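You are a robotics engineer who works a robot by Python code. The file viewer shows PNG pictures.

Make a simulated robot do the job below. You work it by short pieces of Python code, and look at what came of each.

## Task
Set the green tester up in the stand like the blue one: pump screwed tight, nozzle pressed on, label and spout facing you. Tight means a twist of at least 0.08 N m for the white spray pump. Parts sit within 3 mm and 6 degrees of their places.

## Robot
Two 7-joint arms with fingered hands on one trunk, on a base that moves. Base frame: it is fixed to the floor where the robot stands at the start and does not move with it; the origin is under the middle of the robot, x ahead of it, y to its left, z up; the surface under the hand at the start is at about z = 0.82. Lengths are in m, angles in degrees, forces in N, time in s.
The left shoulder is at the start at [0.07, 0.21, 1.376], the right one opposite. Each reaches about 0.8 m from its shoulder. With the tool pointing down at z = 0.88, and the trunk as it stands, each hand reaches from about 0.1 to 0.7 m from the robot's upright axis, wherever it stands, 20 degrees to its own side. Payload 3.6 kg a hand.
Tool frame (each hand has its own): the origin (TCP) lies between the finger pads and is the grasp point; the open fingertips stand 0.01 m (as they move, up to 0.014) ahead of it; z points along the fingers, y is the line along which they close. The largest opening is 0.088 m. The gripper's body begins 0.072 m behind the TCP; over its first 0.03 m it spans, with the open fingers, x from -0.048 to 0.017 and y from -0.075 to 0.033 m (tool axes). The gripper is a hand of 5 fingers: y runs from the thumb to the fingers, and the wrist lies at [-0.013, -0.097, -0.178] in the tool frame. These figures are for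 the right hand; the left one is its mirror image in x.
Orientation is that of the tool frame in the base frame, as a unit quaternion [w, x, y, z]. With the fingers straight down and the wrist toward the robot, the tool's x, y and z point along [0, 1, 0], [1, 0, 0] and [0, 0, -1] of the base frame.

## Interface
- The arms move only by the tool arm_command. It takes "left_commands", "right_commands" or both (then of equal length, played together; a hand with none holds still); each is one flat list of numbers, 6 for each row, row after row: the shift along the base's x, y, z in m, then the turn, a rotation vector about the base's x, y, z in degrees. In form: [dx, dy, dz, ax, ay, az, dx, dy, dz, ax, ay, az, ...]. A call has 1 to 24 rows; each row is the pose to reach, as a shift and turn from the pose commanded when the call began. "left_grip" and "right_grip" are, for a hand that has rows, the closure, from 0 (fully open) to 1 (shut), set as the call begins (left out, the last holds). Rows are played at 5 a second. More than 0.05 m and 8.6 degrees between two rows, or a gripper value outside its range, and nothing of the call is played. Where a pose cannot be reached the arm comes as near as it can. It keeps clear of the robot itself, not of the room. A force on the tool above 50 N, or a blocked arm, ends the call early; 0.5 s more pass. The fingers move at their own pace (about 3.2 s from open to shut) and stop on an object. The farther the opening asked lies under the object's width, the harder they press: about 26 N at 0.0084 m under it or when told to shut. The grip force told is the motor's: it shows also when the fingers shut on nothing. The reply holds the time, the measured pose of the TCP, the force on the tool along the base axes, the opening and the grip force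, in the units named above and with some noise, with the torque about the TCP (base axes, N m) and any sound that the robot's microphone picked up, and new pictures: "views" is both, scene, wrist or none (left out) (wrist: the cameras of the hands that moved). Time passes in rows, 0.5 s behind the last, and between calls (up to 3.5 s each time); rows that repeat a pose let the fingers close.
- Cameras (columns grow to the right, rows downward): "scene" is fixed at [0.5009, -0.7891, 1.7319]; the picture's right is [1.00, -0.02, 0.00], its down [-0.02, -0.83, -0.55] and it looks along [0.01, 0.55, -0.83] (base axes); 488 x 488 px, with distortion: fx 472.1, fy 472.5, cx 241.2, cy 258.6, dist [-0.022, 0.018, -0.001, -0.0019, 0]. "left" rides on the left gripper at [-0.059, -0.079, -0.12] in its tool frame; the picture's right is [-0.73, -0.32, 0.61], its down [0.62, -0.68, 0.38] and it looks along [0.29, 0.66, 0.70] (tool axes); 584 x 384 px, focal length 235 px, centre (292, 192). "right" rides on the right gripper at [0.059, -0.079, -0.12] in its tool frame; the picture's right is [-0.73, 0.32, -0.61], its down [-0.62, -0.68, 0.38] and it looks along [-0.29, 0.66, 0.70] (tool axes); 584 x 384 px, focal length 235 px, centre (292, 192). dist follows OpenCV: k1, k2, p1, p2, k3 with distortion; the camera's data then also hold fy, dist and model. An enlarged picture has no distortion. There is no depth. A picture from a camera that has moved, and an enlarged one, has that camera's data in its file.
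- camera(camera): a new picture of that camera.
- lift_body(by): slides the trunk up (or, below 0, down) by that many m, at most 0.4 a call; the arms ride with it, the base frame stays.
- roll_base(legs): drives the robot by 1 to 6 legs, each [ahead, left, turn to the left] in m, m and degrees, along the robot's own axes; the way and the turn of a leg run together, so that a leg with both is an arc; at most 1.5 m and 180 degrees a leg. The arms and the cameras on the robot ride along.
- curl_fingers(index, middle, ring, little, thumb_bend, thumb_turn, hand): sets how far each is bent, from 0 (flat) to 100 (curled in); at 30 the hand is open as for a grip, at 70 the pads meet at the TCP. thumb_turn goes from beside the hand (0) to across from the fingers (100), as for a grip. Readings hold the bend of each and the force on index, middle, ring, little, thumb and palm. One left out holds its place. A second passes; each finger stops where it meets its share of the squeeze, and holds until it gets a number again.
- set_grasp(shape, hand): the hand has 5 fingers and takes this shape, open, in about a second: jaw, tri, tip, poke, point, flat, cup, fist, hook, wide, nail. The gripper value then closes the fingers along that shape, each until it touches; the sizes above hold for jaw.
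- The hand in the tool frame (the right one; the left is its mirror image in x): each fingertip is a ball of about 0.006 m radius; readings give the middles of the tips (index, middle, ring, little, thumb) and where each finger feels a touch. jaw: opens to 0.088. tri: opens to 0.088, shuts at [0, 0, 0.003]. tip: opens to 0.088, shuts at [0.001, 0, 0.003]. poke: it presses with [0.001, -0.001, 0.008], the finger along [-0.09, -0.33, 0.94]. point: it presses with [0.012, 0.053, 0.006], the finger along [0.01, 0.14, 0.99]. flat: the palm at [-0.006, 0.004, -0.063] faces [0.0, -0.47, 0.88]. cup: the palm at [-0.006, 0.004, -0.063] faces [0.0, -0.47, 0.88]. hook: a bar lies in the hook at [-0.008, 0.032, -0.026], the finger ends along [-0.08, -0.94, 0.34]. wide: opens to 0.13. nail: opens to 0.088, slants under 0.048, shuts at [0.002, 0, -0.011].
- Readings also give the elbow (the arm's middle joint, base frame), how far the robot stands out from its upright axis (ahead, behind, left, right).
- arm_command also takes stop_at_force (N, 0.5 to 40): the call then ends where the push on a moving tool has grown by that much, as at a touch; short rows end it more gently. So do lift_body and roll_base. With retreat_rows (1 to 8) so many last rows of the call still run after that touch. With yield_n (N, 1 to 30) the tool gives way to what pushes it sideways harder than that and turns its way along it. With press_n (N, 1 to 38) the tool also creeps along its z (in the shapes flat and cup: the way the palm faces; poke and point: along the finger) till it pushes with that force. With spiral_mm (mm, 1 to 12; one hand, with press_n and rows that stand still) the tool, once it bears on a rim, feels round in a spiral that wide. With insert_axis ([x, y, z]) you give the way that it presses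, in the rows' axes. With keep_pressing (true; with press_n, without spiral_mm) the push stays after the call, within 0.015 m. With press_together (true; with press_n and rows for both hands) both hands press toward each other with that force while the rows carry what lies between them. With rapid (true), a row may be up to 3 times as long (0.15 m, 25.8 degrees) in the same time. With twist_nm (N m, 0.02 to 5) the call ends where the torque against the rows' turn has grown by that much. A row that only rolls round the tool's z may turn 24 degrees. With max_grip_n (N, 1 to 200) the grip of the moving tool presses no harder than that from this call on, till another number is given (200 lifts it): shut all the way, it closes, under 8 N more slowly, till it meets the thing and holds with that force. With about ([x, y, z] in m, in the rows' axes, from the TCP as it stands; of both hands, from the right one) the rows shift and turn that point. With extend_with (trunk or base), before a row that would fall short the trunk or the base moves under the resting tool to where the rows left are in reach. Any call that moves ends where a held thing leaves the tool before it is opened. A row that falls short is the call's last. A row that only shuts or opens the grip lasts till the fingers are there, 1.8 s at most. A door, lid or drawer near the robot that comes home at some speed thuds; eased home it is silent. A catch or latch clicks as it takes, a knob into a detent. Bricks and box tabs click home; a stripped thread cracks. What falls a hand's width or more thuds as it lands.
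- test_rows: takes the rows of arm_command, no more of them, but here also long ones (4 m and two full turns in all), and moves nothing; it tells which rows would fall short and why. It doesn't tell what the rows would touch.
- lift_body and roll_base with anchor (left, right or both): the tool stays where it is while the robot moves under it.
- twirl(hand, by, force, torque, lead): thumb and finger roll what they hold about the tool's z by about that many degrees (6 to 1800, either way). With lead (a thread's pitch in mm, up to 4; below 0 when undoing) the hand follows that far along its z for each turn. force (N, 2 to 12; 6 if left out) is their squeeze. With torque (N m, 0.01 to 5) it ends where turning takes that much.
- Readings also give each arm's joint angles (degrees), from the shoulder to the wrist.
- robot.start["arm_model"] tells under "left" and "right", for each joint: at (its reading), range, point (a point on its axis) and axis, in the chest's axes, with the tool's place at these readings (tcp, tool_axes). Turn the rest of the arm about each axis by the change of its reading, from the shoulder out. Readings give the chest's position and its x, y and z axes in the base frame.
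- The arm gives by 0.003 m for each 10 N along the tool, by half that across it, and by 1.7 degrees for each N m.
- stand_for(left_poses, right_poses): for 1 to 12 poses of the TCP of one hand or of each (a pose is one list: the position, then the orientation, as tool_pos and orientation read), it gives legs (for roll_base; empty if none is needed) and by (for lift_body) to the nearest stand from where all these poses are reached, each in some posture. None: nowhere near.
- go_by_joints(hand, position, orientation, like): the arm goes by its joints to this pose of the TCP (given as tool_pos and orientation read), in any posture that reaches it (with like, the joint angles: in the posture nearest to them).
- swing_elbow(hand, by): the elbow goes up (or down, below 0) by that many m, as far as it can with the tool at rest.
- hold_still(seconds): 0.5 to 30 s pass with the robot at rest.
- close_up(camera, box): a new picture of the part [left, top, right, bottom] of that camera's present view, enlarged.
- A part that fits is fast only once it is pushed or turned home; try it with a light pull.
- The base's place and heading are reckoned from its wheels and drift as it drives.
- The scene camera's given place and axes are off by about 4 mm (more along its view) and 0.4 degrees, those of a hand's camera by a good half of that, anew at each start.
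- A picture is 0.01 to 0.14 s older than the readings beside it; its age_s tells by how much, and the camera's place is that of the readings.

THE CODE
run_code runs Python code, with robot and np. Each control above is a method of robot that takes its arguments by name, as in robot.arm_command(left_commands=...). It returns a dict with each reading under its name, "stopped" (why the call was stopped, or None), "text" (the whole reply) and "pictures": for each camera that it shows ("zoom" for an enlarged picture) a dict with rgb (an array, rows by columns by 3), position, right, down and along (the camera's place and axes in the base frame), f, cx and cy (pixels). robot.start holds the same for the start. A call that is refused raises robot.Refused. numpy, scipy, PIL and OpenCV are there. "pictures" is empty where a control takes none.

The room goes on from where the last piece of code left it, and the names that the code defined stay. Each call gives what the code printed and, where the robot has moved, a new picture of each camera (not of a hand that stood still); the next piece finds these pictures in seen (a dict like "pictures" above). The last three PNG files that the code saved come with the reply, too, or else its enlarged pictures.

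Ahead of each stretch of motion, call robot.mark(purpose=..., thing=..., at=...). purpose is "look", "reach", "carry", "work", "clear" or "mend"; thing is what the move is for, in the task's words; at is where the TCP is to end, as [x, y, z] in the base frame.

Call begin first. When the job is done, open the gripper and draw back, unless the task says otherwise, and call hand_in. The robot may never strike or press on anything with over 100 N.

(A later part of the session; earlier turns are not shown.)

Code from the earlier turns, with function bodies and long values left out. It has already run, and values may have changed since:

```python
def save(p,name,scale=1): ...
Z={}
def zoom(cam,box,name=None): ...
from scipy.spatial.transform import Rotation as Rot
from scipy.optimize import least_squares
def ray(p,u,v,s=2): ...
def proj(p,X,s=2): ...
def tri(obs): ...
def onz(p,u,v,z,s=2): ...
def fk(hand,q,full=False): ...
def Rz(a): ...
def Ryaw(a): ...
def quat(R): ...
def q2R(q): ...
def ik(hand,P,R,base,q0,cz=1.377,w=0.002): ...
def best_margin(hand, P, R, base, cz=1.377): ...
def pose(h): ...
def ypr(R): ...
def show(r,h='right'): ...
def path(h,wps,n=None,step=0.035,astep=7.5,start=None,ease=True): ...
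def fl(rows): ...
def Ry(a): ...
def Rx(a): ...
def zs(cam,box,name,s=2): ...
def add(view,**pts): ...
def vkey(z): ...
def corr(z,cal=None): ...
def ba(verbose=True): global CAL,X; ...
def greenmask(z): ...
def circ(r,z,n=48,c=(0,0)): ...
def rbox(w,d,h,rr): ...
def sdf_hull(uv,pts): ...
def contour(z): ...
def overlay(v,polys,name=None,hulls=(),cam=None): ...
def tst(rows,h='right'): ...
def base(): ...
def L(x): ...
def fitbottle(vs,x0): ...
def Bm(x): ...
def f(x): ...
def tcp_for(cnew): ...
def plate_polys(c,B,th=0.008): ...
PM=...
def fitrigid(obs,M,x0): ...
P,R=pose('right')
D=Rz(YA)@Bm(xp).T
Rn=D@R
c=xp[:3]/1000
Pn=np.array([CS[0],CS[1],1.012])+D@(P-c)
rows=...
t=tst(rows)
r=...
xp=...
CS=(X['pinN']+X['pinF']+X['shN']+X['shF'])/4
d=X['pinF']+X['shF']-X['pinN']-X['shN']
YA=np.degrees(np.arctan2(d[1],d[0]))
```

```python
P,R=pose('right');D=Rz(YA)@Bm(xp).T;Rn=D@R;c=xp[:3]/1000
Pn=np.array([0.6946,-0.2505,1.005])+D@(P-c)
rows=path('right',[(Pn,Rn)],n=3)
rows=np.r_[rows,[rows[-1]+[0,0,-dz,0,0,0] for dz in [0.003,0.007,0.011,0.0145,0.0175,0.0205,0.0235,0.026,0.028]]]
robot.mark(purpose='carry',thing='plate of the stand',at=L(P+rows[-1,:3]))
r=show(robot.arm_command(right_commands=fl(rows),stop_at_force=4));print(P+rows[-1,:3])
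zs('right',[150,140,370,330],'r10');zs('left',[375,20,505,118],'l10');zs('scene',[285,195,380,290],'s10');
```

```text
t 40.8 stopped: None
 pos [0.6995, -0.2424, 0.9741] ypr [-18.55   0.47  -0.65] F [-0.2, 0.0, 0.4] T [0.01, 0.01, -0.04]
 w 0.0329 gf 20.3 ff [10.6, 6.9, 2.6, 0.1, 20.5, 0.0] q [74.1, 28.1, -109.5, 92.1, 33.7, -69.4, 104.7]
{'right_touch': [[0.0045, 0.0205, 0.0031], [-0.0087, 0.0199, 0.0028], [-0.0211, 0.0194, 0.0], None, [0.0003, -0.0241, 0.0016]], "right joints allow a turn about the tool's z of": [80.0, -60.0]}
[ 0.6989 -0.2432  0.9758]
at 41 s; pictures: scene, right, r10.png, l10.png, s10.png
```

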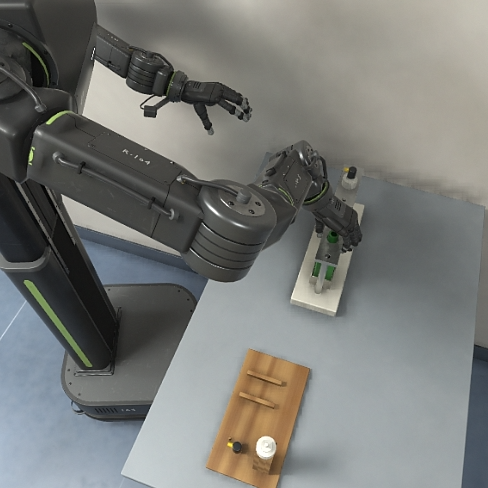

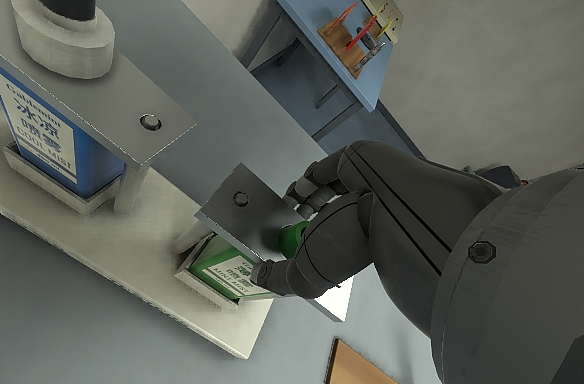

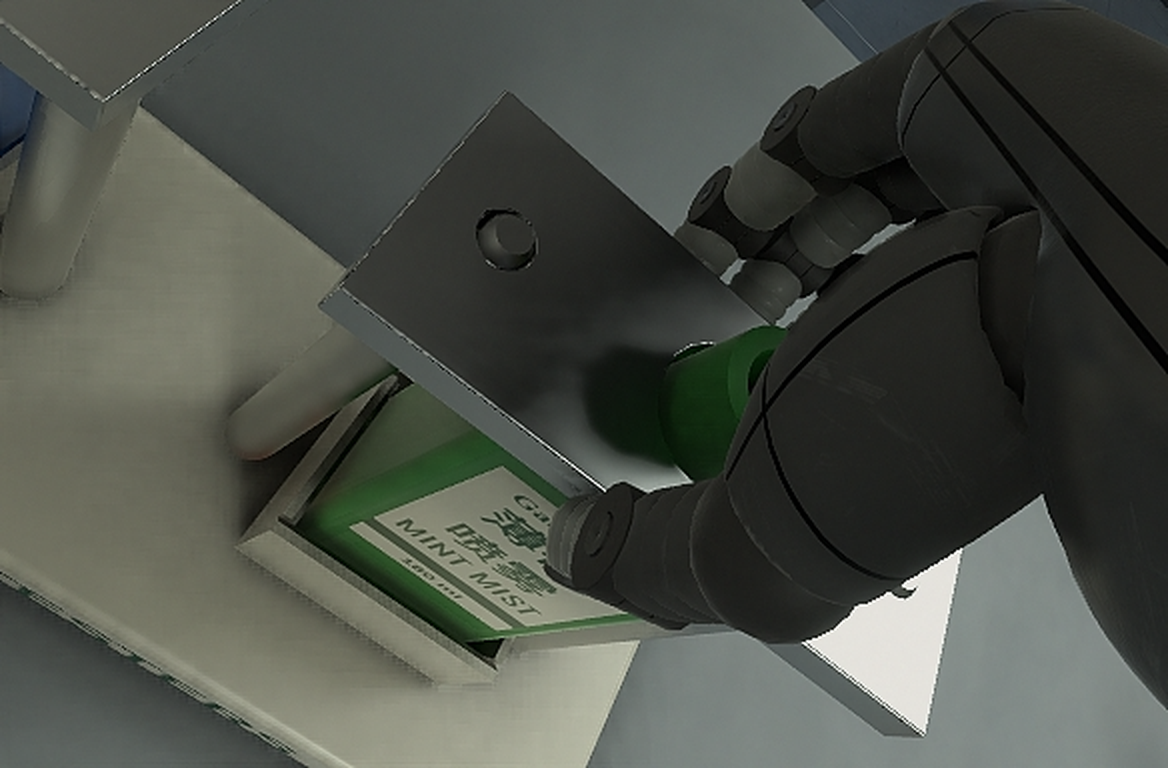

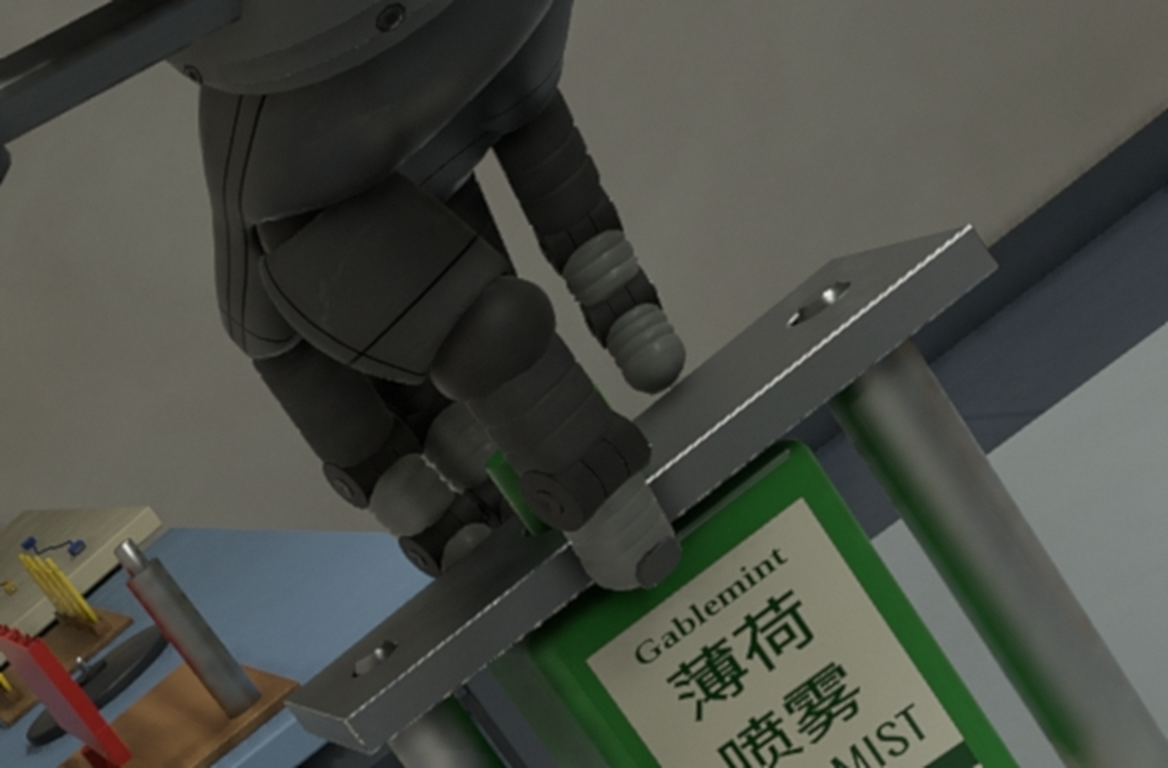

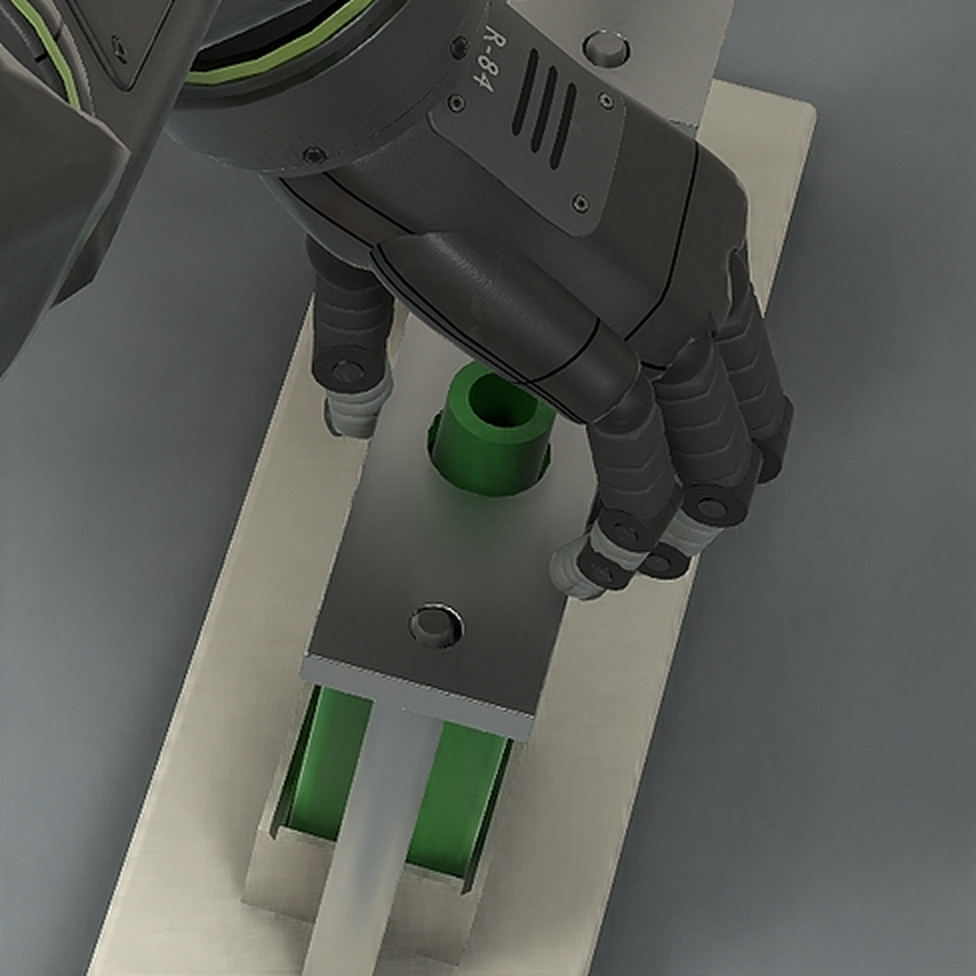

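```python
P,R=pose('right');cp=X['stem'].copy()
YP=10;Rq=Ryaw(YP);pre=np.array([cp[0],cp[1],1.01])
rows=path('right',[(P+[0,0,0.025],R),(P+[-0.012,-0.025,0.055],Ryaw(-17)),([0.60,-0.47,1.04],Ryaw(0)),(pre,Rq)],step=0.035)
t=tst(rows);print(len(rows),t)
def rel(P1,R1): return np.r_[np.array(P1)-P,np.degrees(Rot.from_matrix(R1@R.T).as_rotvec())]
print(tst(np.r_[rows[1::2],[rel(pre,Rq),rel([cp[0],cp[1],0.961],Rq),rel([cp[0],cp[1],1.1],Rq),rel([.695,-.25,1.14],Rq),rel([.695,-.25,1.0],Rq),rel([.695,-.25,1.0],Ryaw(-60))]]))
if t.startswith('every'):
    robot.mark(purpose='clear',thing='plate of the stand',at=L(P+[0,0,0.055]))
    r=show(robot.arm_command(right_commands=[0]*6,right_grip=0.33))
    if max(r['right_finger forces'])<0.5:
        robot.mark(purpose='reach',thing='white spray pump',at=L([cp[0],cp[1],0.961]))
        r=show(robot.arm_command(right_commands=fl(rows)))
        r=show(robot.set_grasp(shape='tip',hand='right'));print(r['right_fingertips'],r['right_bend'])
        zs('right',[170,160,390,350],'r11');zs('left',[375,20,505,118],'l11');zs('scene',[285,195,380,290],'s11');
```

```text
15 every row is in reach
every row is in reach
t 42.2 stopped: None
 pos [0.6996, -0.2423, 0.9741] ypr [-18.55   0.47  -0.65] F [1.0, -0.2, 0.2] T [-0.01, 0.01, 0.04]
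 w 0.0572 gf 0.0 ff [0.0, 0.0, 0.0, 0.1, 0.0, 0.1] q [74.1, 28.1, -109.5, 92.1, 33.7, -69.4, 104.7]
{'left_mean force': [-0.19, -0.13, 0.32], 'right_mean force': [0.1, 0.12, 0.2], "right joints allow a turn about the tool's z of": [80.0, -60.0]}
t 45.9 stopped: None
 pos [0.5417, -0.6342, 1.0105] ypr [ 9.65 -0.28  0.38] F [0.0, 1.0, -0.1] T [0.04, -0.01, -0.03]
 w 0.0577 gf 0.1 ff [0.0, 0.1, 0.1, 0.0, 0.0, 0.0] q [80.8, 95.6, -117.7, 96.9, 102.2, -17.0, -21.3]
{"right joints allow a turn about the tool's z of": [0.0, 0.0]}
t 46.8 stopped: None
 pos [0.5417, -0.6343, 1.0102] ypr [ 9.65 -0.28  0.38] F [-0.4, -0.1, 0.1] T [-0.03, 0.03, -0.01]
 w 0.0756 gf 0.0 ff [0.0, 0.1, 0.1, 0.1, 0.0, 0.0] q [80.8, 95.5, -117.7, 96.9, 102.1, -17.0, -21.2]
[[-0.0004, 0.05, 0.0012], [-0.0083, -0.0035, -0.0355], [-0.0205, -0.0055, -0.0449], [-0.0314, -0.0074, -0.0489], [0.0, -0.0489, 0.0009]] [31.0, 90.0, 94.0, 93.0, 37.0, 98.0]
at 48 s; pictures: scene, right, r11.png, l11.png, s11.png
```

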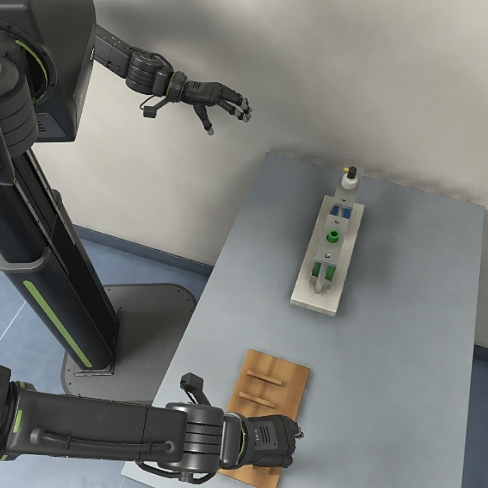

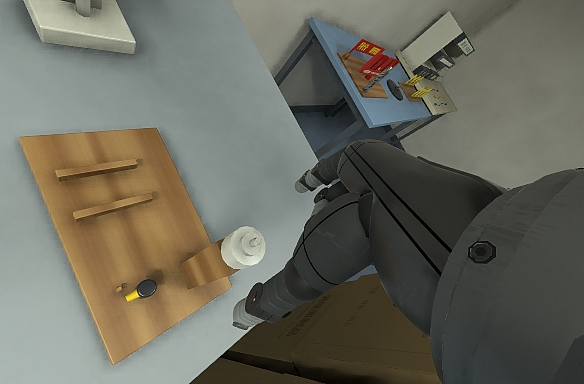

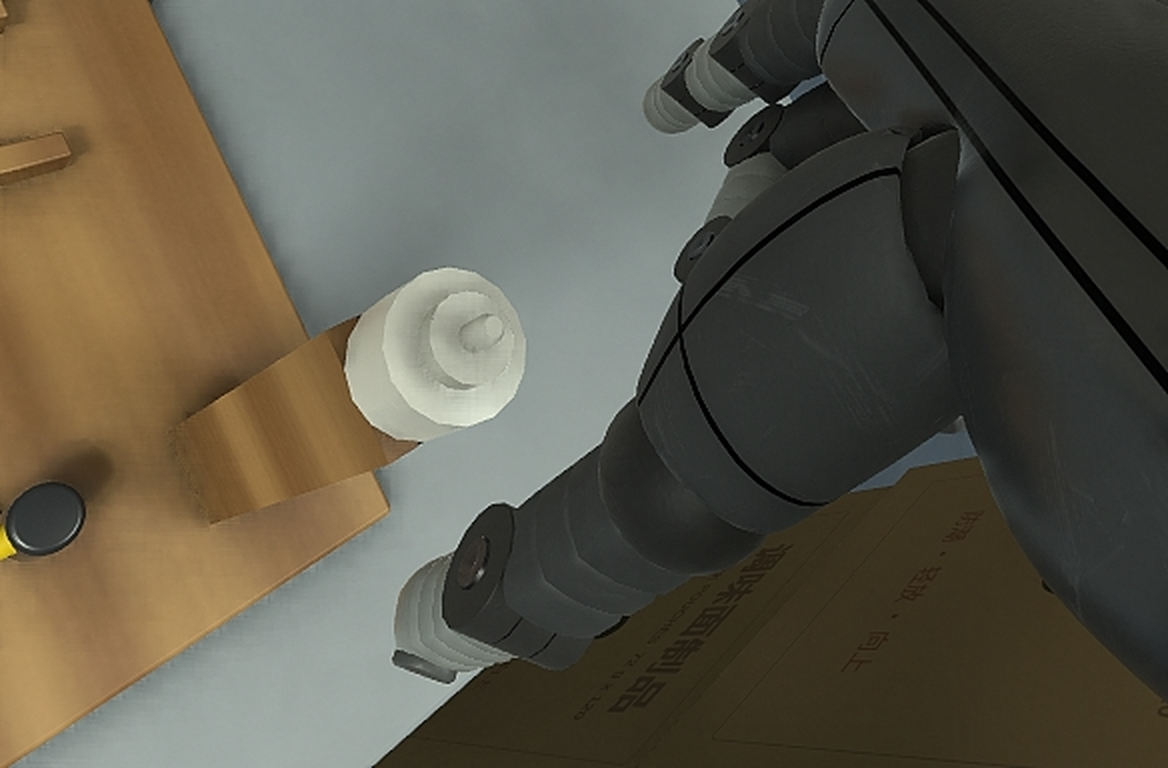

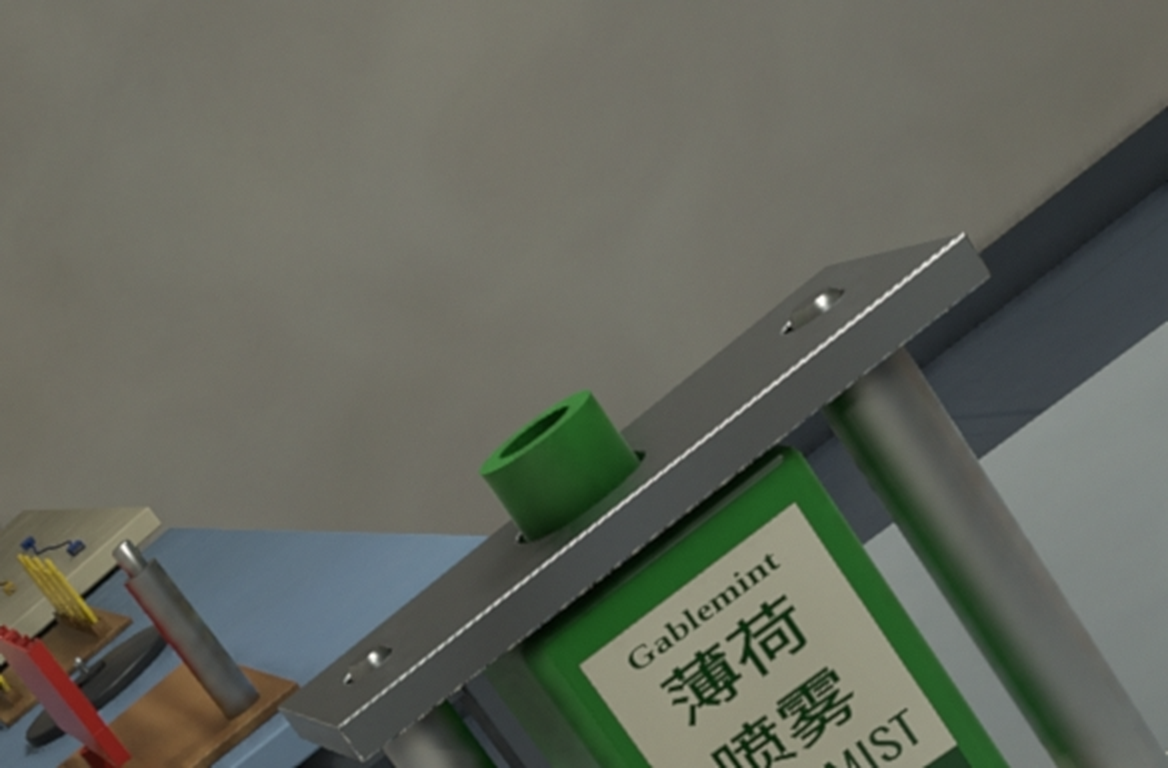

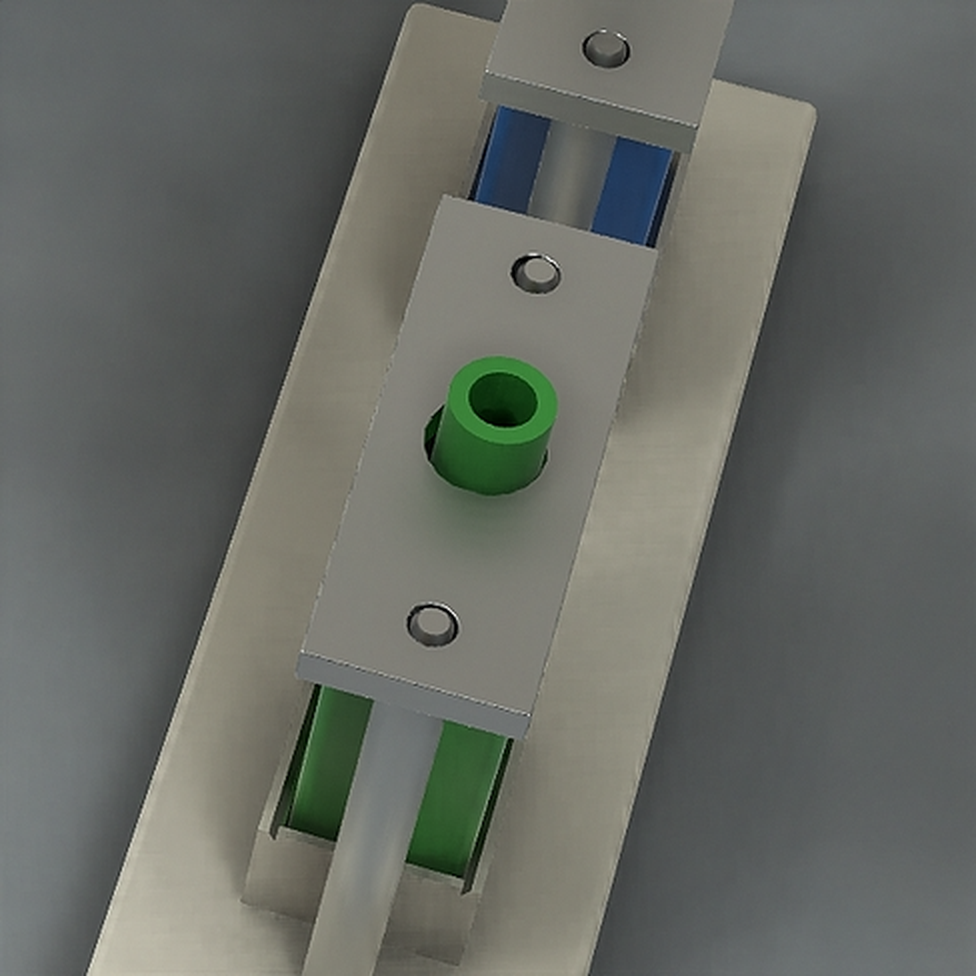

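```python
P,R=pose('right')
def on_toolx(v,u,w,x):
    o,d=ray(corr(v),u,w);P,R=Z[v]['tcp'];o=R.T@(o-P);d=R.T@d;return o+d*(x-o[0])/d[0]
for x in (-0.003,-0.001): print('DIP',on_toolx('r11',700,248,x),'PIP',on_toolx('r11',754,134,x))
zs('right',[195,215,292,279],'r11_pump');zs('right',[95,255,192,319],'r11_noz');zs('left',[0,0,584,384],'l11_all');
```

```text
DIP [-0.003   0.0037 -0.0189] PIP [-0.003   0.0268 -0.0226]
DIP [-0.001   0.0009 -0.0222] PIP [-0.001   0.0232 -0.0259]
at 51 s; pictures: r11_pump.png, r11_noz.png, l11_all.png
```

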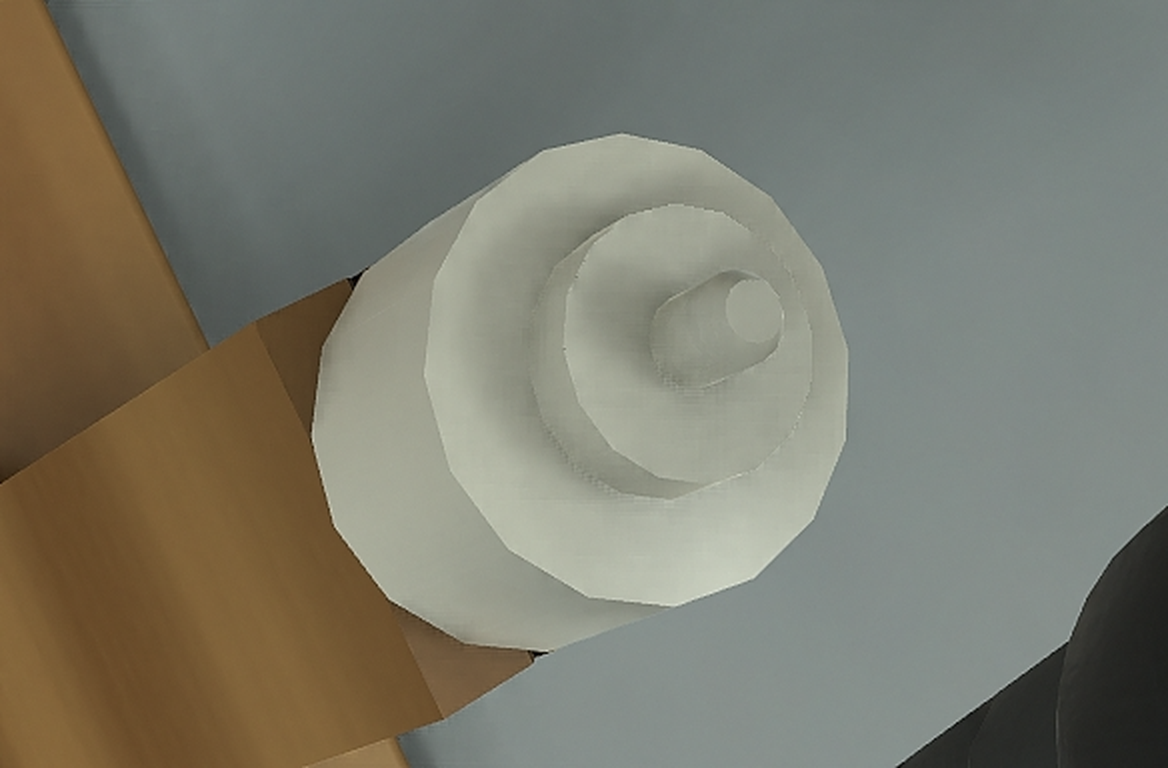

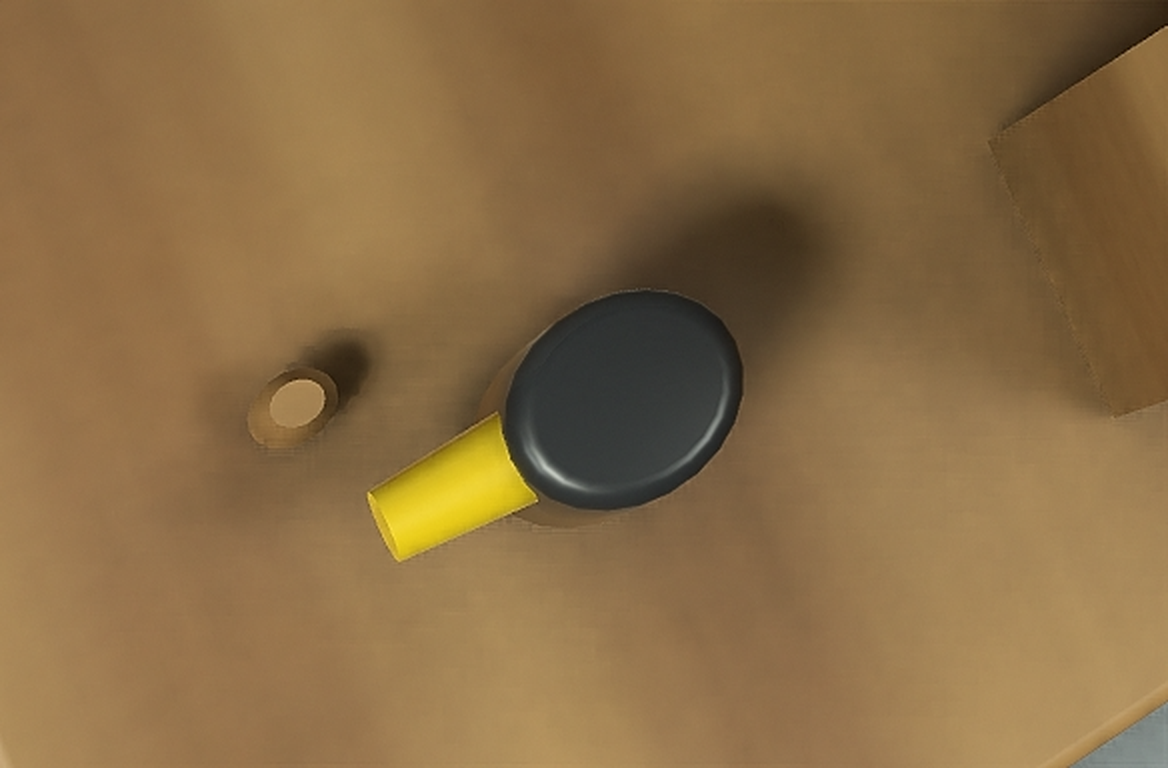

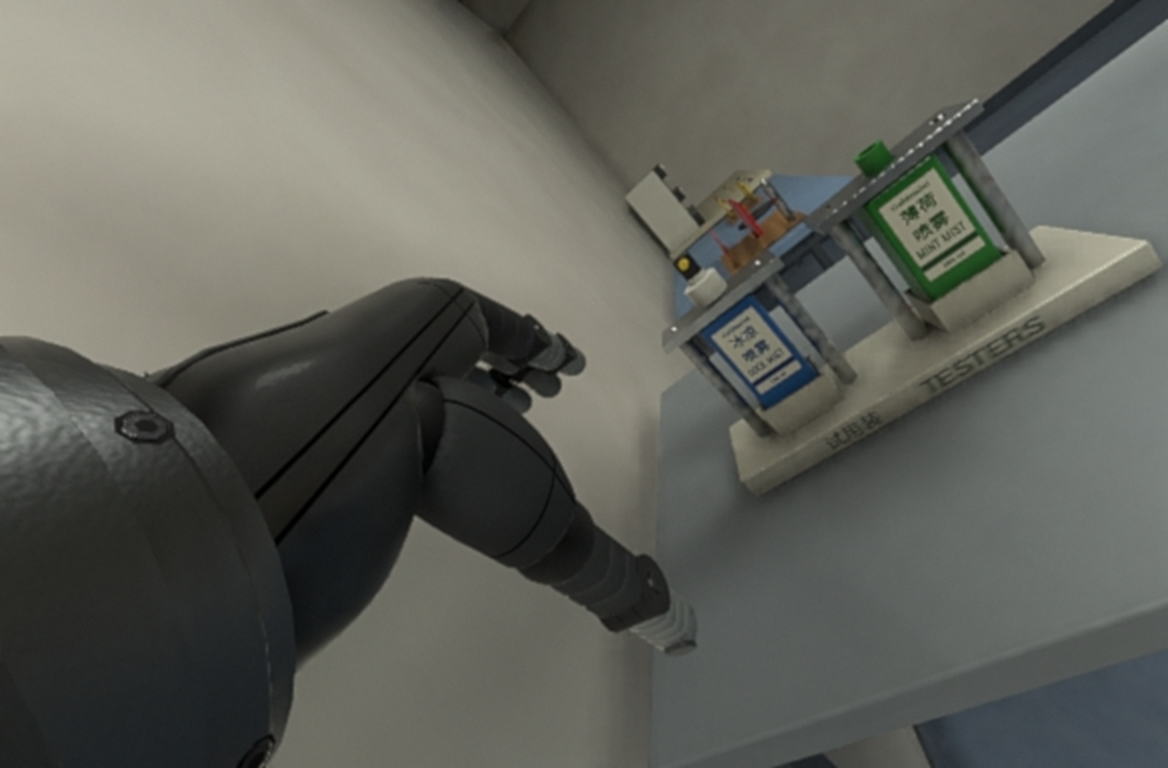

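```python
add('r11_pump',stem=(753,310));add('r11_noz',noz=(625,398),peg=(298,403),nspout=(383,527),blk_FRb=(1114,417))
add('s11',neck3=(503,400),pinN=(434,623),pinF=(539,270));add('l11',neck3=(535,433))
ba(['stem','noz','nspout','neck2','neck3','blk_FRb','blk_BLt'])
V=np.array([(621,133),(702,150),(772,196),(822,264),(848,348),(846,438),(814,519),(753,578),(673,606),(587,596),(509,549),(450,471),(425,375),(435,280),(477,200),(543,150)])
Vb={9:(465,643),10:(389,600),11:(334,526),12:(312,435),13:(323,345)}
cc=corr('r11_pump');cp=X['stem']
def ring(rad,z,a0,idx): a=np.radians(a0-22.5*np.array(idx));return np.c_[rad*np.cos(a),rad*np.sin(a),np.full(len(a),z)]
def f(x): return np.r_[(proj(cc,ring(x[0]/1e3,x[1]/1e3,x[2],range(16))+[cp[0],cp[1],0])-V).ravel(),(proj(cc,ring(x[0]/1e3,x[3]/1e3,x[2],list(Vb))+[cp[0],cp[1],0])-np.array(list(Vb.values()))).ravel()]
s=least_squares(f,[15,964,45,946]);print(s.x,abs(s.fun).max(),'flat normals',(s.x[2]+11.25)%22.5)
```

```text
scene [-3.5  2.1  1.4] [-0.08  0.27  0.28]
right [ 2.9  1.6 -0.6] [-0.1  -0.12  0.15]
left [-0.7  1.8 -0. ] [-0.17  0.03 -0.03]
drift [-0.4  0.9 -1.2] []
('left', 0.0) [-0.3 -0.  -0.1] [ 0.   -0.08  0.01]
('left', 3.9) [ 0.1 -0.4  0.6] [-0.   -0.04 -0.12]
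('left', 9.4) [-0.   0.1 -0.1] [ 0.04  0.02 -0.02]
('left', 18.3) [ 0.  -0.1 -0.1] [ 0.04  0.01 -0.  ]
('left', 27.0) [ 0.2  0.2 -0.1] [-0.05  0.06  0.05]
('left', 37.8) [-0.1  0.2  0. ] [-0.05 -0.03  0.04]
('left', 46.8) [ 0.2  0.  -0.1] [0.01 0.05 0.02]
('right', 0.0) [0.1 0.1 0. ] [0.03 0.04 0.01]
('right', 3.9) [-0.1  0.2 -0.1] [-0.06 -0.02  0.  ]
('right', 9.4) [ 0.  -0.1  0. ] [ 0.01 -0.01 -0.01]
('right', 18.3) [-0.1 -0.1  0. ] [ 0.01 -0.01  0.01]
('right', 21.5) [0.2 0.1 0.1] [-0.    0.02 -0.  ]
('right', 27.0) [-0.2 -0.2 -0.1] [ 0.02 -0.02  0.04]
('right', 37.8) [-0.   0.4  0.1] [-0.03 -0.   -0.02]
('right', 46.8) [ 0.2 -0.1  0. ] [ 0.    0.   -0.01]
noz       [ 0.4956 -0.6052  0.8466] [0.4 0.4 1.2] [0.9, 1.6, 0.5, 0.6]
blk_FRb   [ 0.5225 -0.6399  0.8264] [0.4 0.4 1.4] [1.0, 0.0, 0.5]
blk_BLt   [ 0.5601 -0.6236  0.946 ] [0.4 0.4 1.3] [0.5, 0.5]
nspout    [ 0.4799 -0.5994  0.8409] [0.4 0.4 1.2] [0.7, 1.2, 0.7, 0.5]
stem      [ 0.5411 -0.6315  0.9795] [0.4 0.4 1.2] [0.8, 1.0, 0.6]
neck2     [ 0.6951 -0.2505  0.9935] [0.4 0.4 1.2] [0.7, 0.4]
neck3     [ 0.6952 -0.2508  0.994 ] [0.4 0.5 1.3] [0.8, 0.7]
[ 15.486  965.537   46.3528 947.5764] 1.9429103176429408 flat normals 12.602776848612976
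at 51 s; pictures: none, as the robot has not moved
```

```python
Rq=Ryaw(12.6);Pq=np.array([cp[0],cp[1],0.962])-Rq@[0.0007,0,0]
rows=path('right',[(Pq+[0,0,0.022],Rq),(Pq,Rq)],n=8);t=tst(rows);print(t)
robot.mark(purpose='reach',thing='white spray pump',at=L(Pq))
if t.startswith('every'):
    r=show(robot.arm_command(right_commands=fl(rows),right_grip=0.5,max_grip_n=11));print(r['right_fingertips'],pose('right')[0]-Pq)
    zs('right',[200,160,370,320],'r12');
```

```text
every row is in reach
t 55.4 stopped: None
 pos [0.5411, -0.6298, 0.962] ypr [12.75  0.13 -0.39] F [0.5, 0.4, -0.4] T [0.03, -0.04, 0.0]
 w 0.0431 gf 0.2 ff [0.1, 0.1, 0.1, 0.0, 0.0, 0.0] q [76.7, 88.4, -123.3, 90.6, 128.7, -9.0, -47.8]
{"right joints allow a turn about the tool's z of": [0.0, 0.0]}
[[0.0002, 0.0275, 0.0031], [-0.0084, -0.0032, -0.0394], [-0.0205, -0.0054, -0.0463], [-0.031, -0.0077, -0.0521], [0.0004, -0.0279, 0.0016]] [-0.0002  0.0023  0.    ]
at 55 s; pictures: scene, right, r12.png
```

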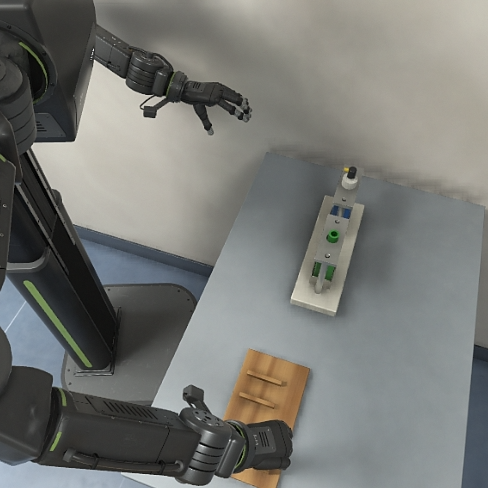

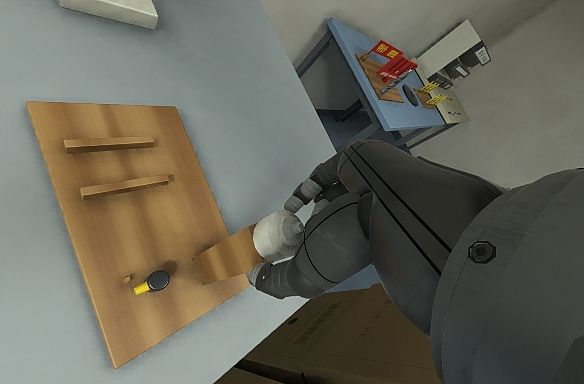

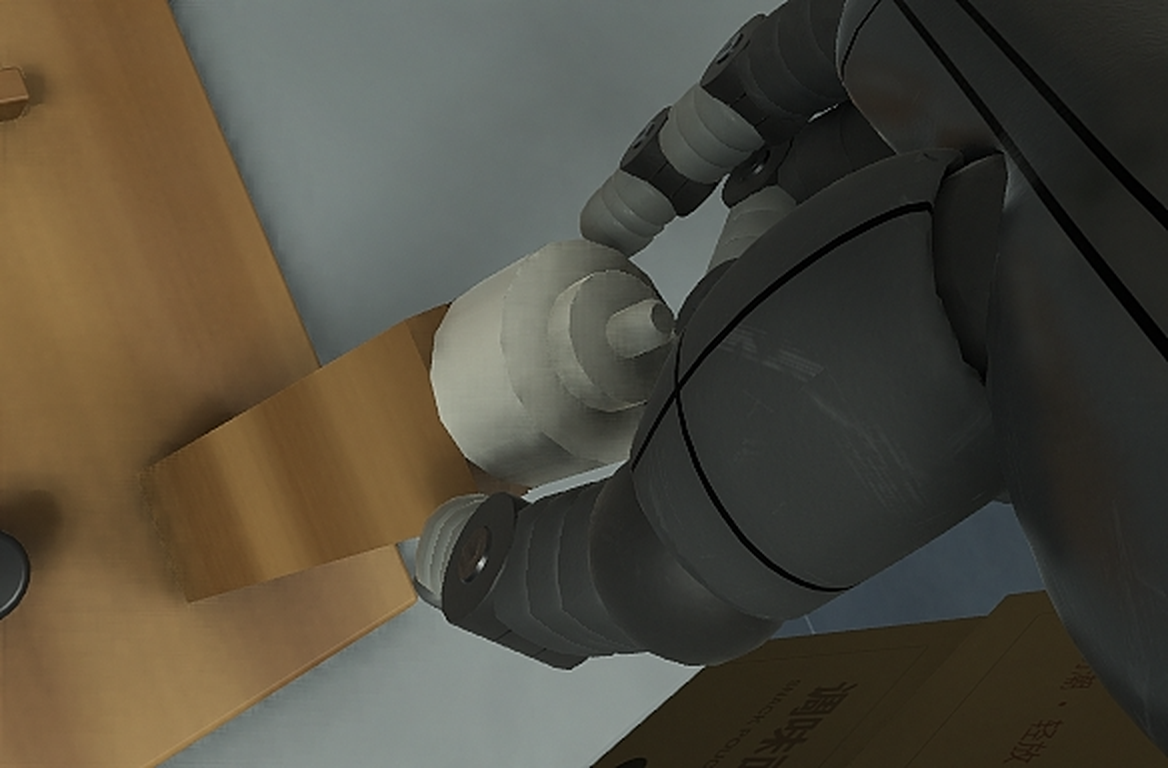

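```python
P,R=pose('right');st=onz(corr('r12'),661,318,0.9795);print(st,R.T@(st-P))
d=Pq-P;d[2]=0
r=show(robot.arm_command(right_commands=fl([np.r_[d,0,0,0]]*2),right_grip=0.56));P,R=pose('right');e=R.T@(st-P);print(e,r['right_fingertips'])
if abs(e[0]-0.0005)<0.0009 and abs(e[1])<0.0015:
    r=show(robot.arm_command(right_commands=[0]*6,right_grip=0.85,max_grip_n=12));print(r['right_fingertips'])
zs('right',[200,160,370,320],'r13');
```

```text
[ 0.5421 -0.6307  0.9795] [-0.0013  0.0007 -0.0175]
t 56.3 stopped: None
 pos [0.5413, -0.6331, 0.9625] ypr [12.75  0.13 -0.39] F [-0.5, -0.5, -0.3] T [0.01, 0.03, -0.01]
 w 0.0391 gf 0.0 ff [0.0, 0.0, 0.0, 0.0, 0.0, 0.0] q [76.4, 88.4, -122.8, 90.0, 130.9, -9.4, -50.0]
{"right joints allow a turn about the tool's z of": [0.0, 0.0]}
[ 0.002   0.0013 -0.017 ] [[-0.0001, 0.0246, 0.0029], [-0.007, -0.0034, -0.0398], [-0.0205, -0.0054, -0.0463], [-0.0307, -0.0073, -0.052], [-0.0001, -0.0257, 0.0014]]
at 56 s; pictures: scene, right, r13.png
```

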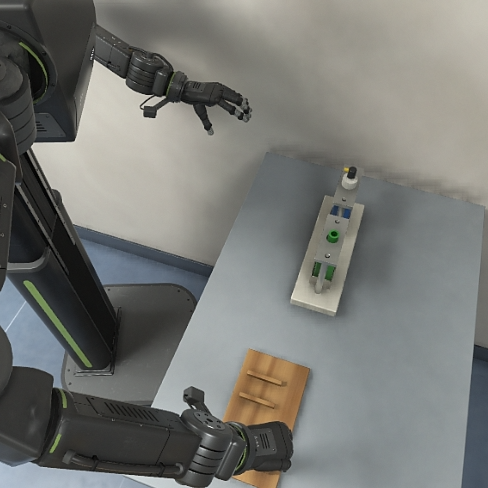

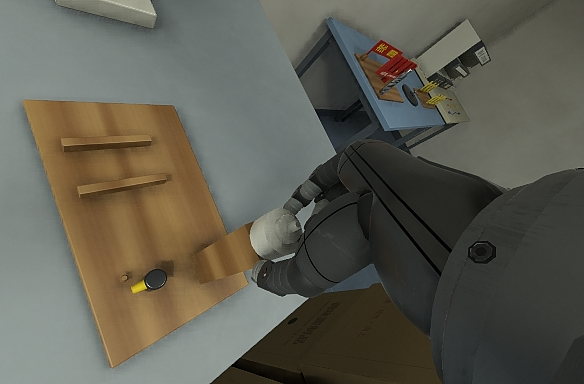

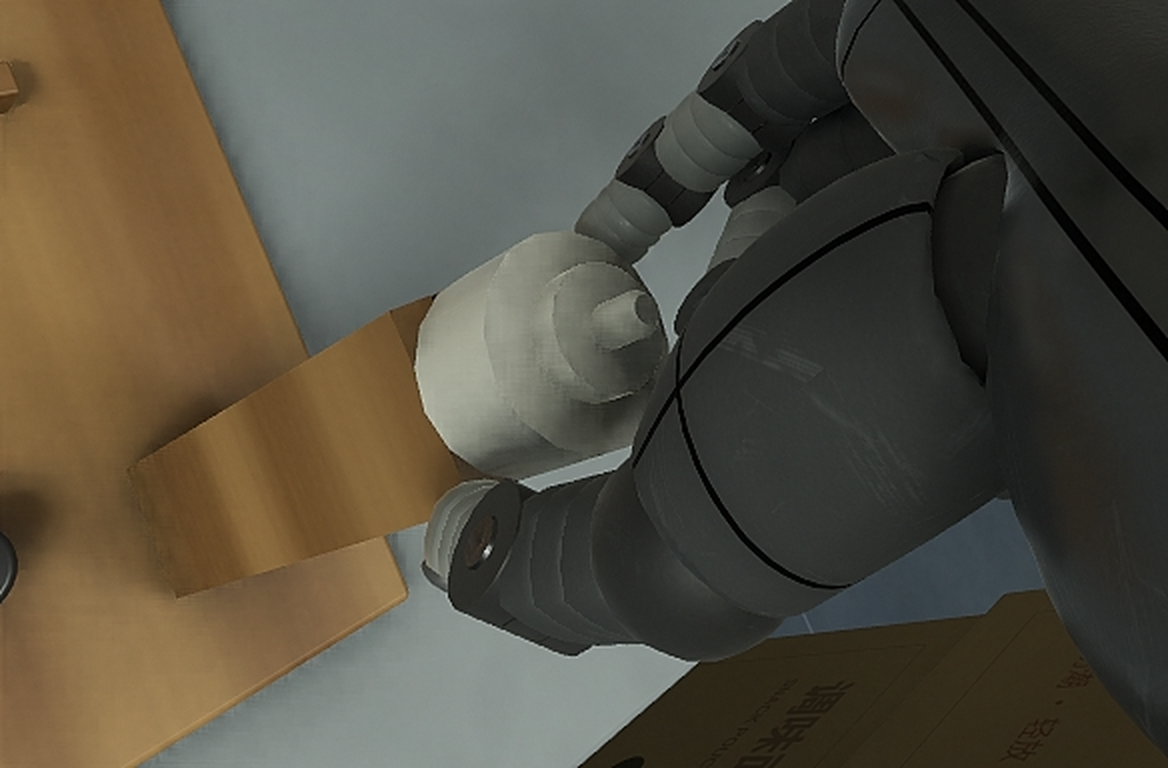

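```python
P,R=pose('right');st=onz(corr('r13'),646,309,0.9795);print(st,R.T@(st-P))
r=show(robot.arm_command(right_commands=[0]*6,right_grip=0.85,max_grip_n=12));print(r['right_fingertips'])
zs('right',[200,160,370,320],'r14');
```

```text
[ 0.5421 -0.6316  0.9795] [ 0.0011  0.0011 -0.017 ]
t 57.5 stopped: None
 pos [0.5412, -0.6331, 0.9624] ypr [12.75  0.13 -0.39] F [0.5, -0.8, -0.9] T [0.03, 0.0, 0.01]
 w 0.0263 gf 12.4 ff [10.7, 0.1, 0.0, 0.0, 10.4, 0.0] q [76.3, 88.4, -122.8, 90.0, 131.0, -9.3, -50.1]
{'left_mean force': [-0.03, 0.0, 0.12], 'right_mean force': [0.34, 0.07, 0.18], 'right_touch': [[-0.0011, 0.0157, 0.003], None, None, None, [0.0011, -0.015, 0.0013]], "right joints allow a turn about the tool's z of": [0.0, 0.0]}
[[-0.0004, 0.0193, 0.0034], [-0.007, -0.003, -0.0452], [-0.0214, -0.0058, -0.0496], [-0.0301, -0.007, -0.0562], [0.0004, -0.0175, 0.0029]]
at 58 s; pictures: scene, right, r14.png
```

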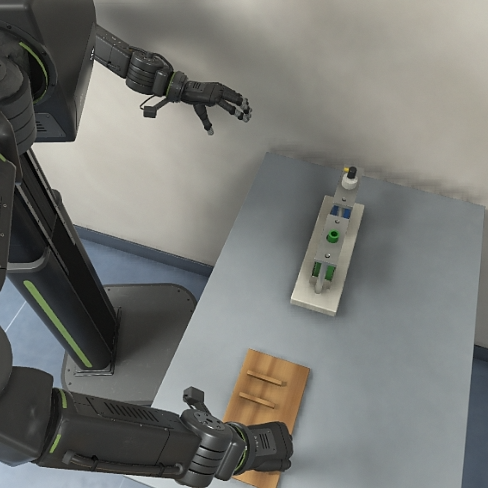

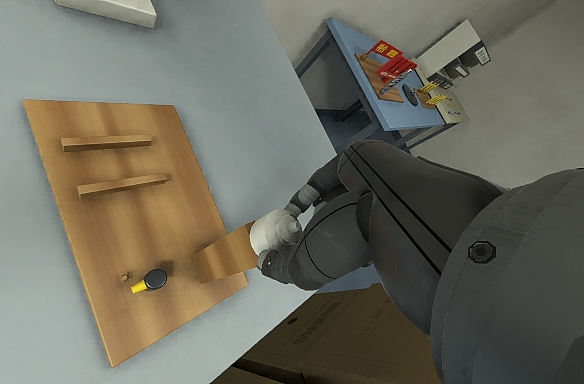

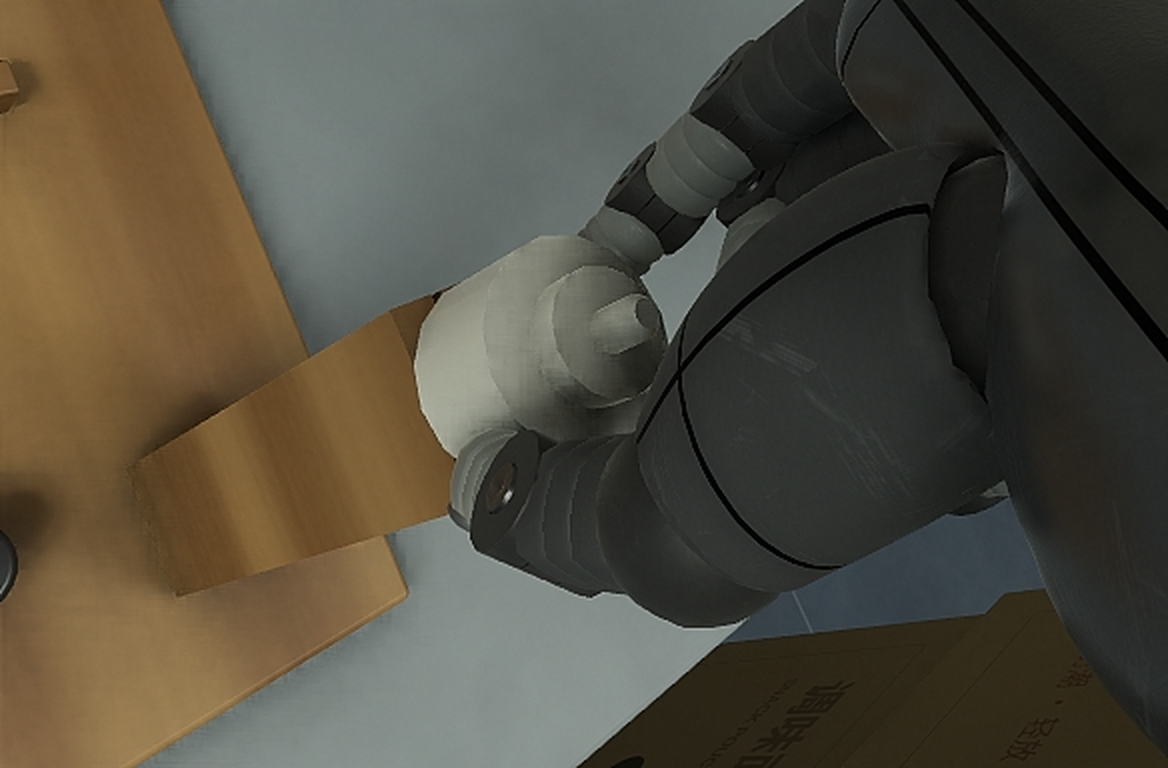

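```python
P,R=pose('right');NK=X['neck3'].copy()
Pn=np.array([NK[0],NK[1],1.138])-R@[0.001,0.0005,0]
rows=path('right',[(P+[0,0,0.06],R),(P+[0,0,0.13],R),(P+[0.025,0.06,0.175],R),(Pn+[-0.03,-0.075,0.006],R),(Pn,R)],step=0.028)
t=tst(rows);print(len(rows),t)
if t.startswith('every') and len(rows)<=24:
    robot.mark(purpose='carry',thing='white spray pump',at=L([NK[0],NK[1],1.0]))
    r=show(robot.arm_command(right_commands=fl(rows)));print(r['right_fingertips'],r['right_elbow'])
    zs('right',[140,190,320,320],'r15');zs('left',[350,0,480,100],'l15');zs('scene',[285,165,380,260],'s15');
```

```text
21 every row is in reach
t 63.2 stopped: None
 pos [0.6944, -0.2515, 1.1377] ypr [12.91  0.04 -0.32] F [0.1, 0.5, -0.4] T [-0.02, 0.0, 0.03]
 w 0.0263 gf 11.3 ff [10.9, 0.0, 0.1, 0.0, 11.0, 0.1] q [84.6, 45.6, -94.4, 110.5, 50.9, -63.4, 62.1]
{'right_touch': [[-0.0001, 0.0166, 0.0024], None, None, None, [0.0003, -0.015, 0.0029]], "right joints allow a turn about the tool's z of": [100.0, -110.0]}
[[-0.0004, 0.0193, 0.0034], [-0.0069, -0.0025, -0.0488], [-0.0215, -0.0041, -0.0544], [-0.0312, -0.0055, -0.0589], [-0.0011, -0.0183, 0.0013]] [0.4554, -0.5352, 1.3494]
at 63 s; pictures: scene, right, r15.png, l15.png, s15.png
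```

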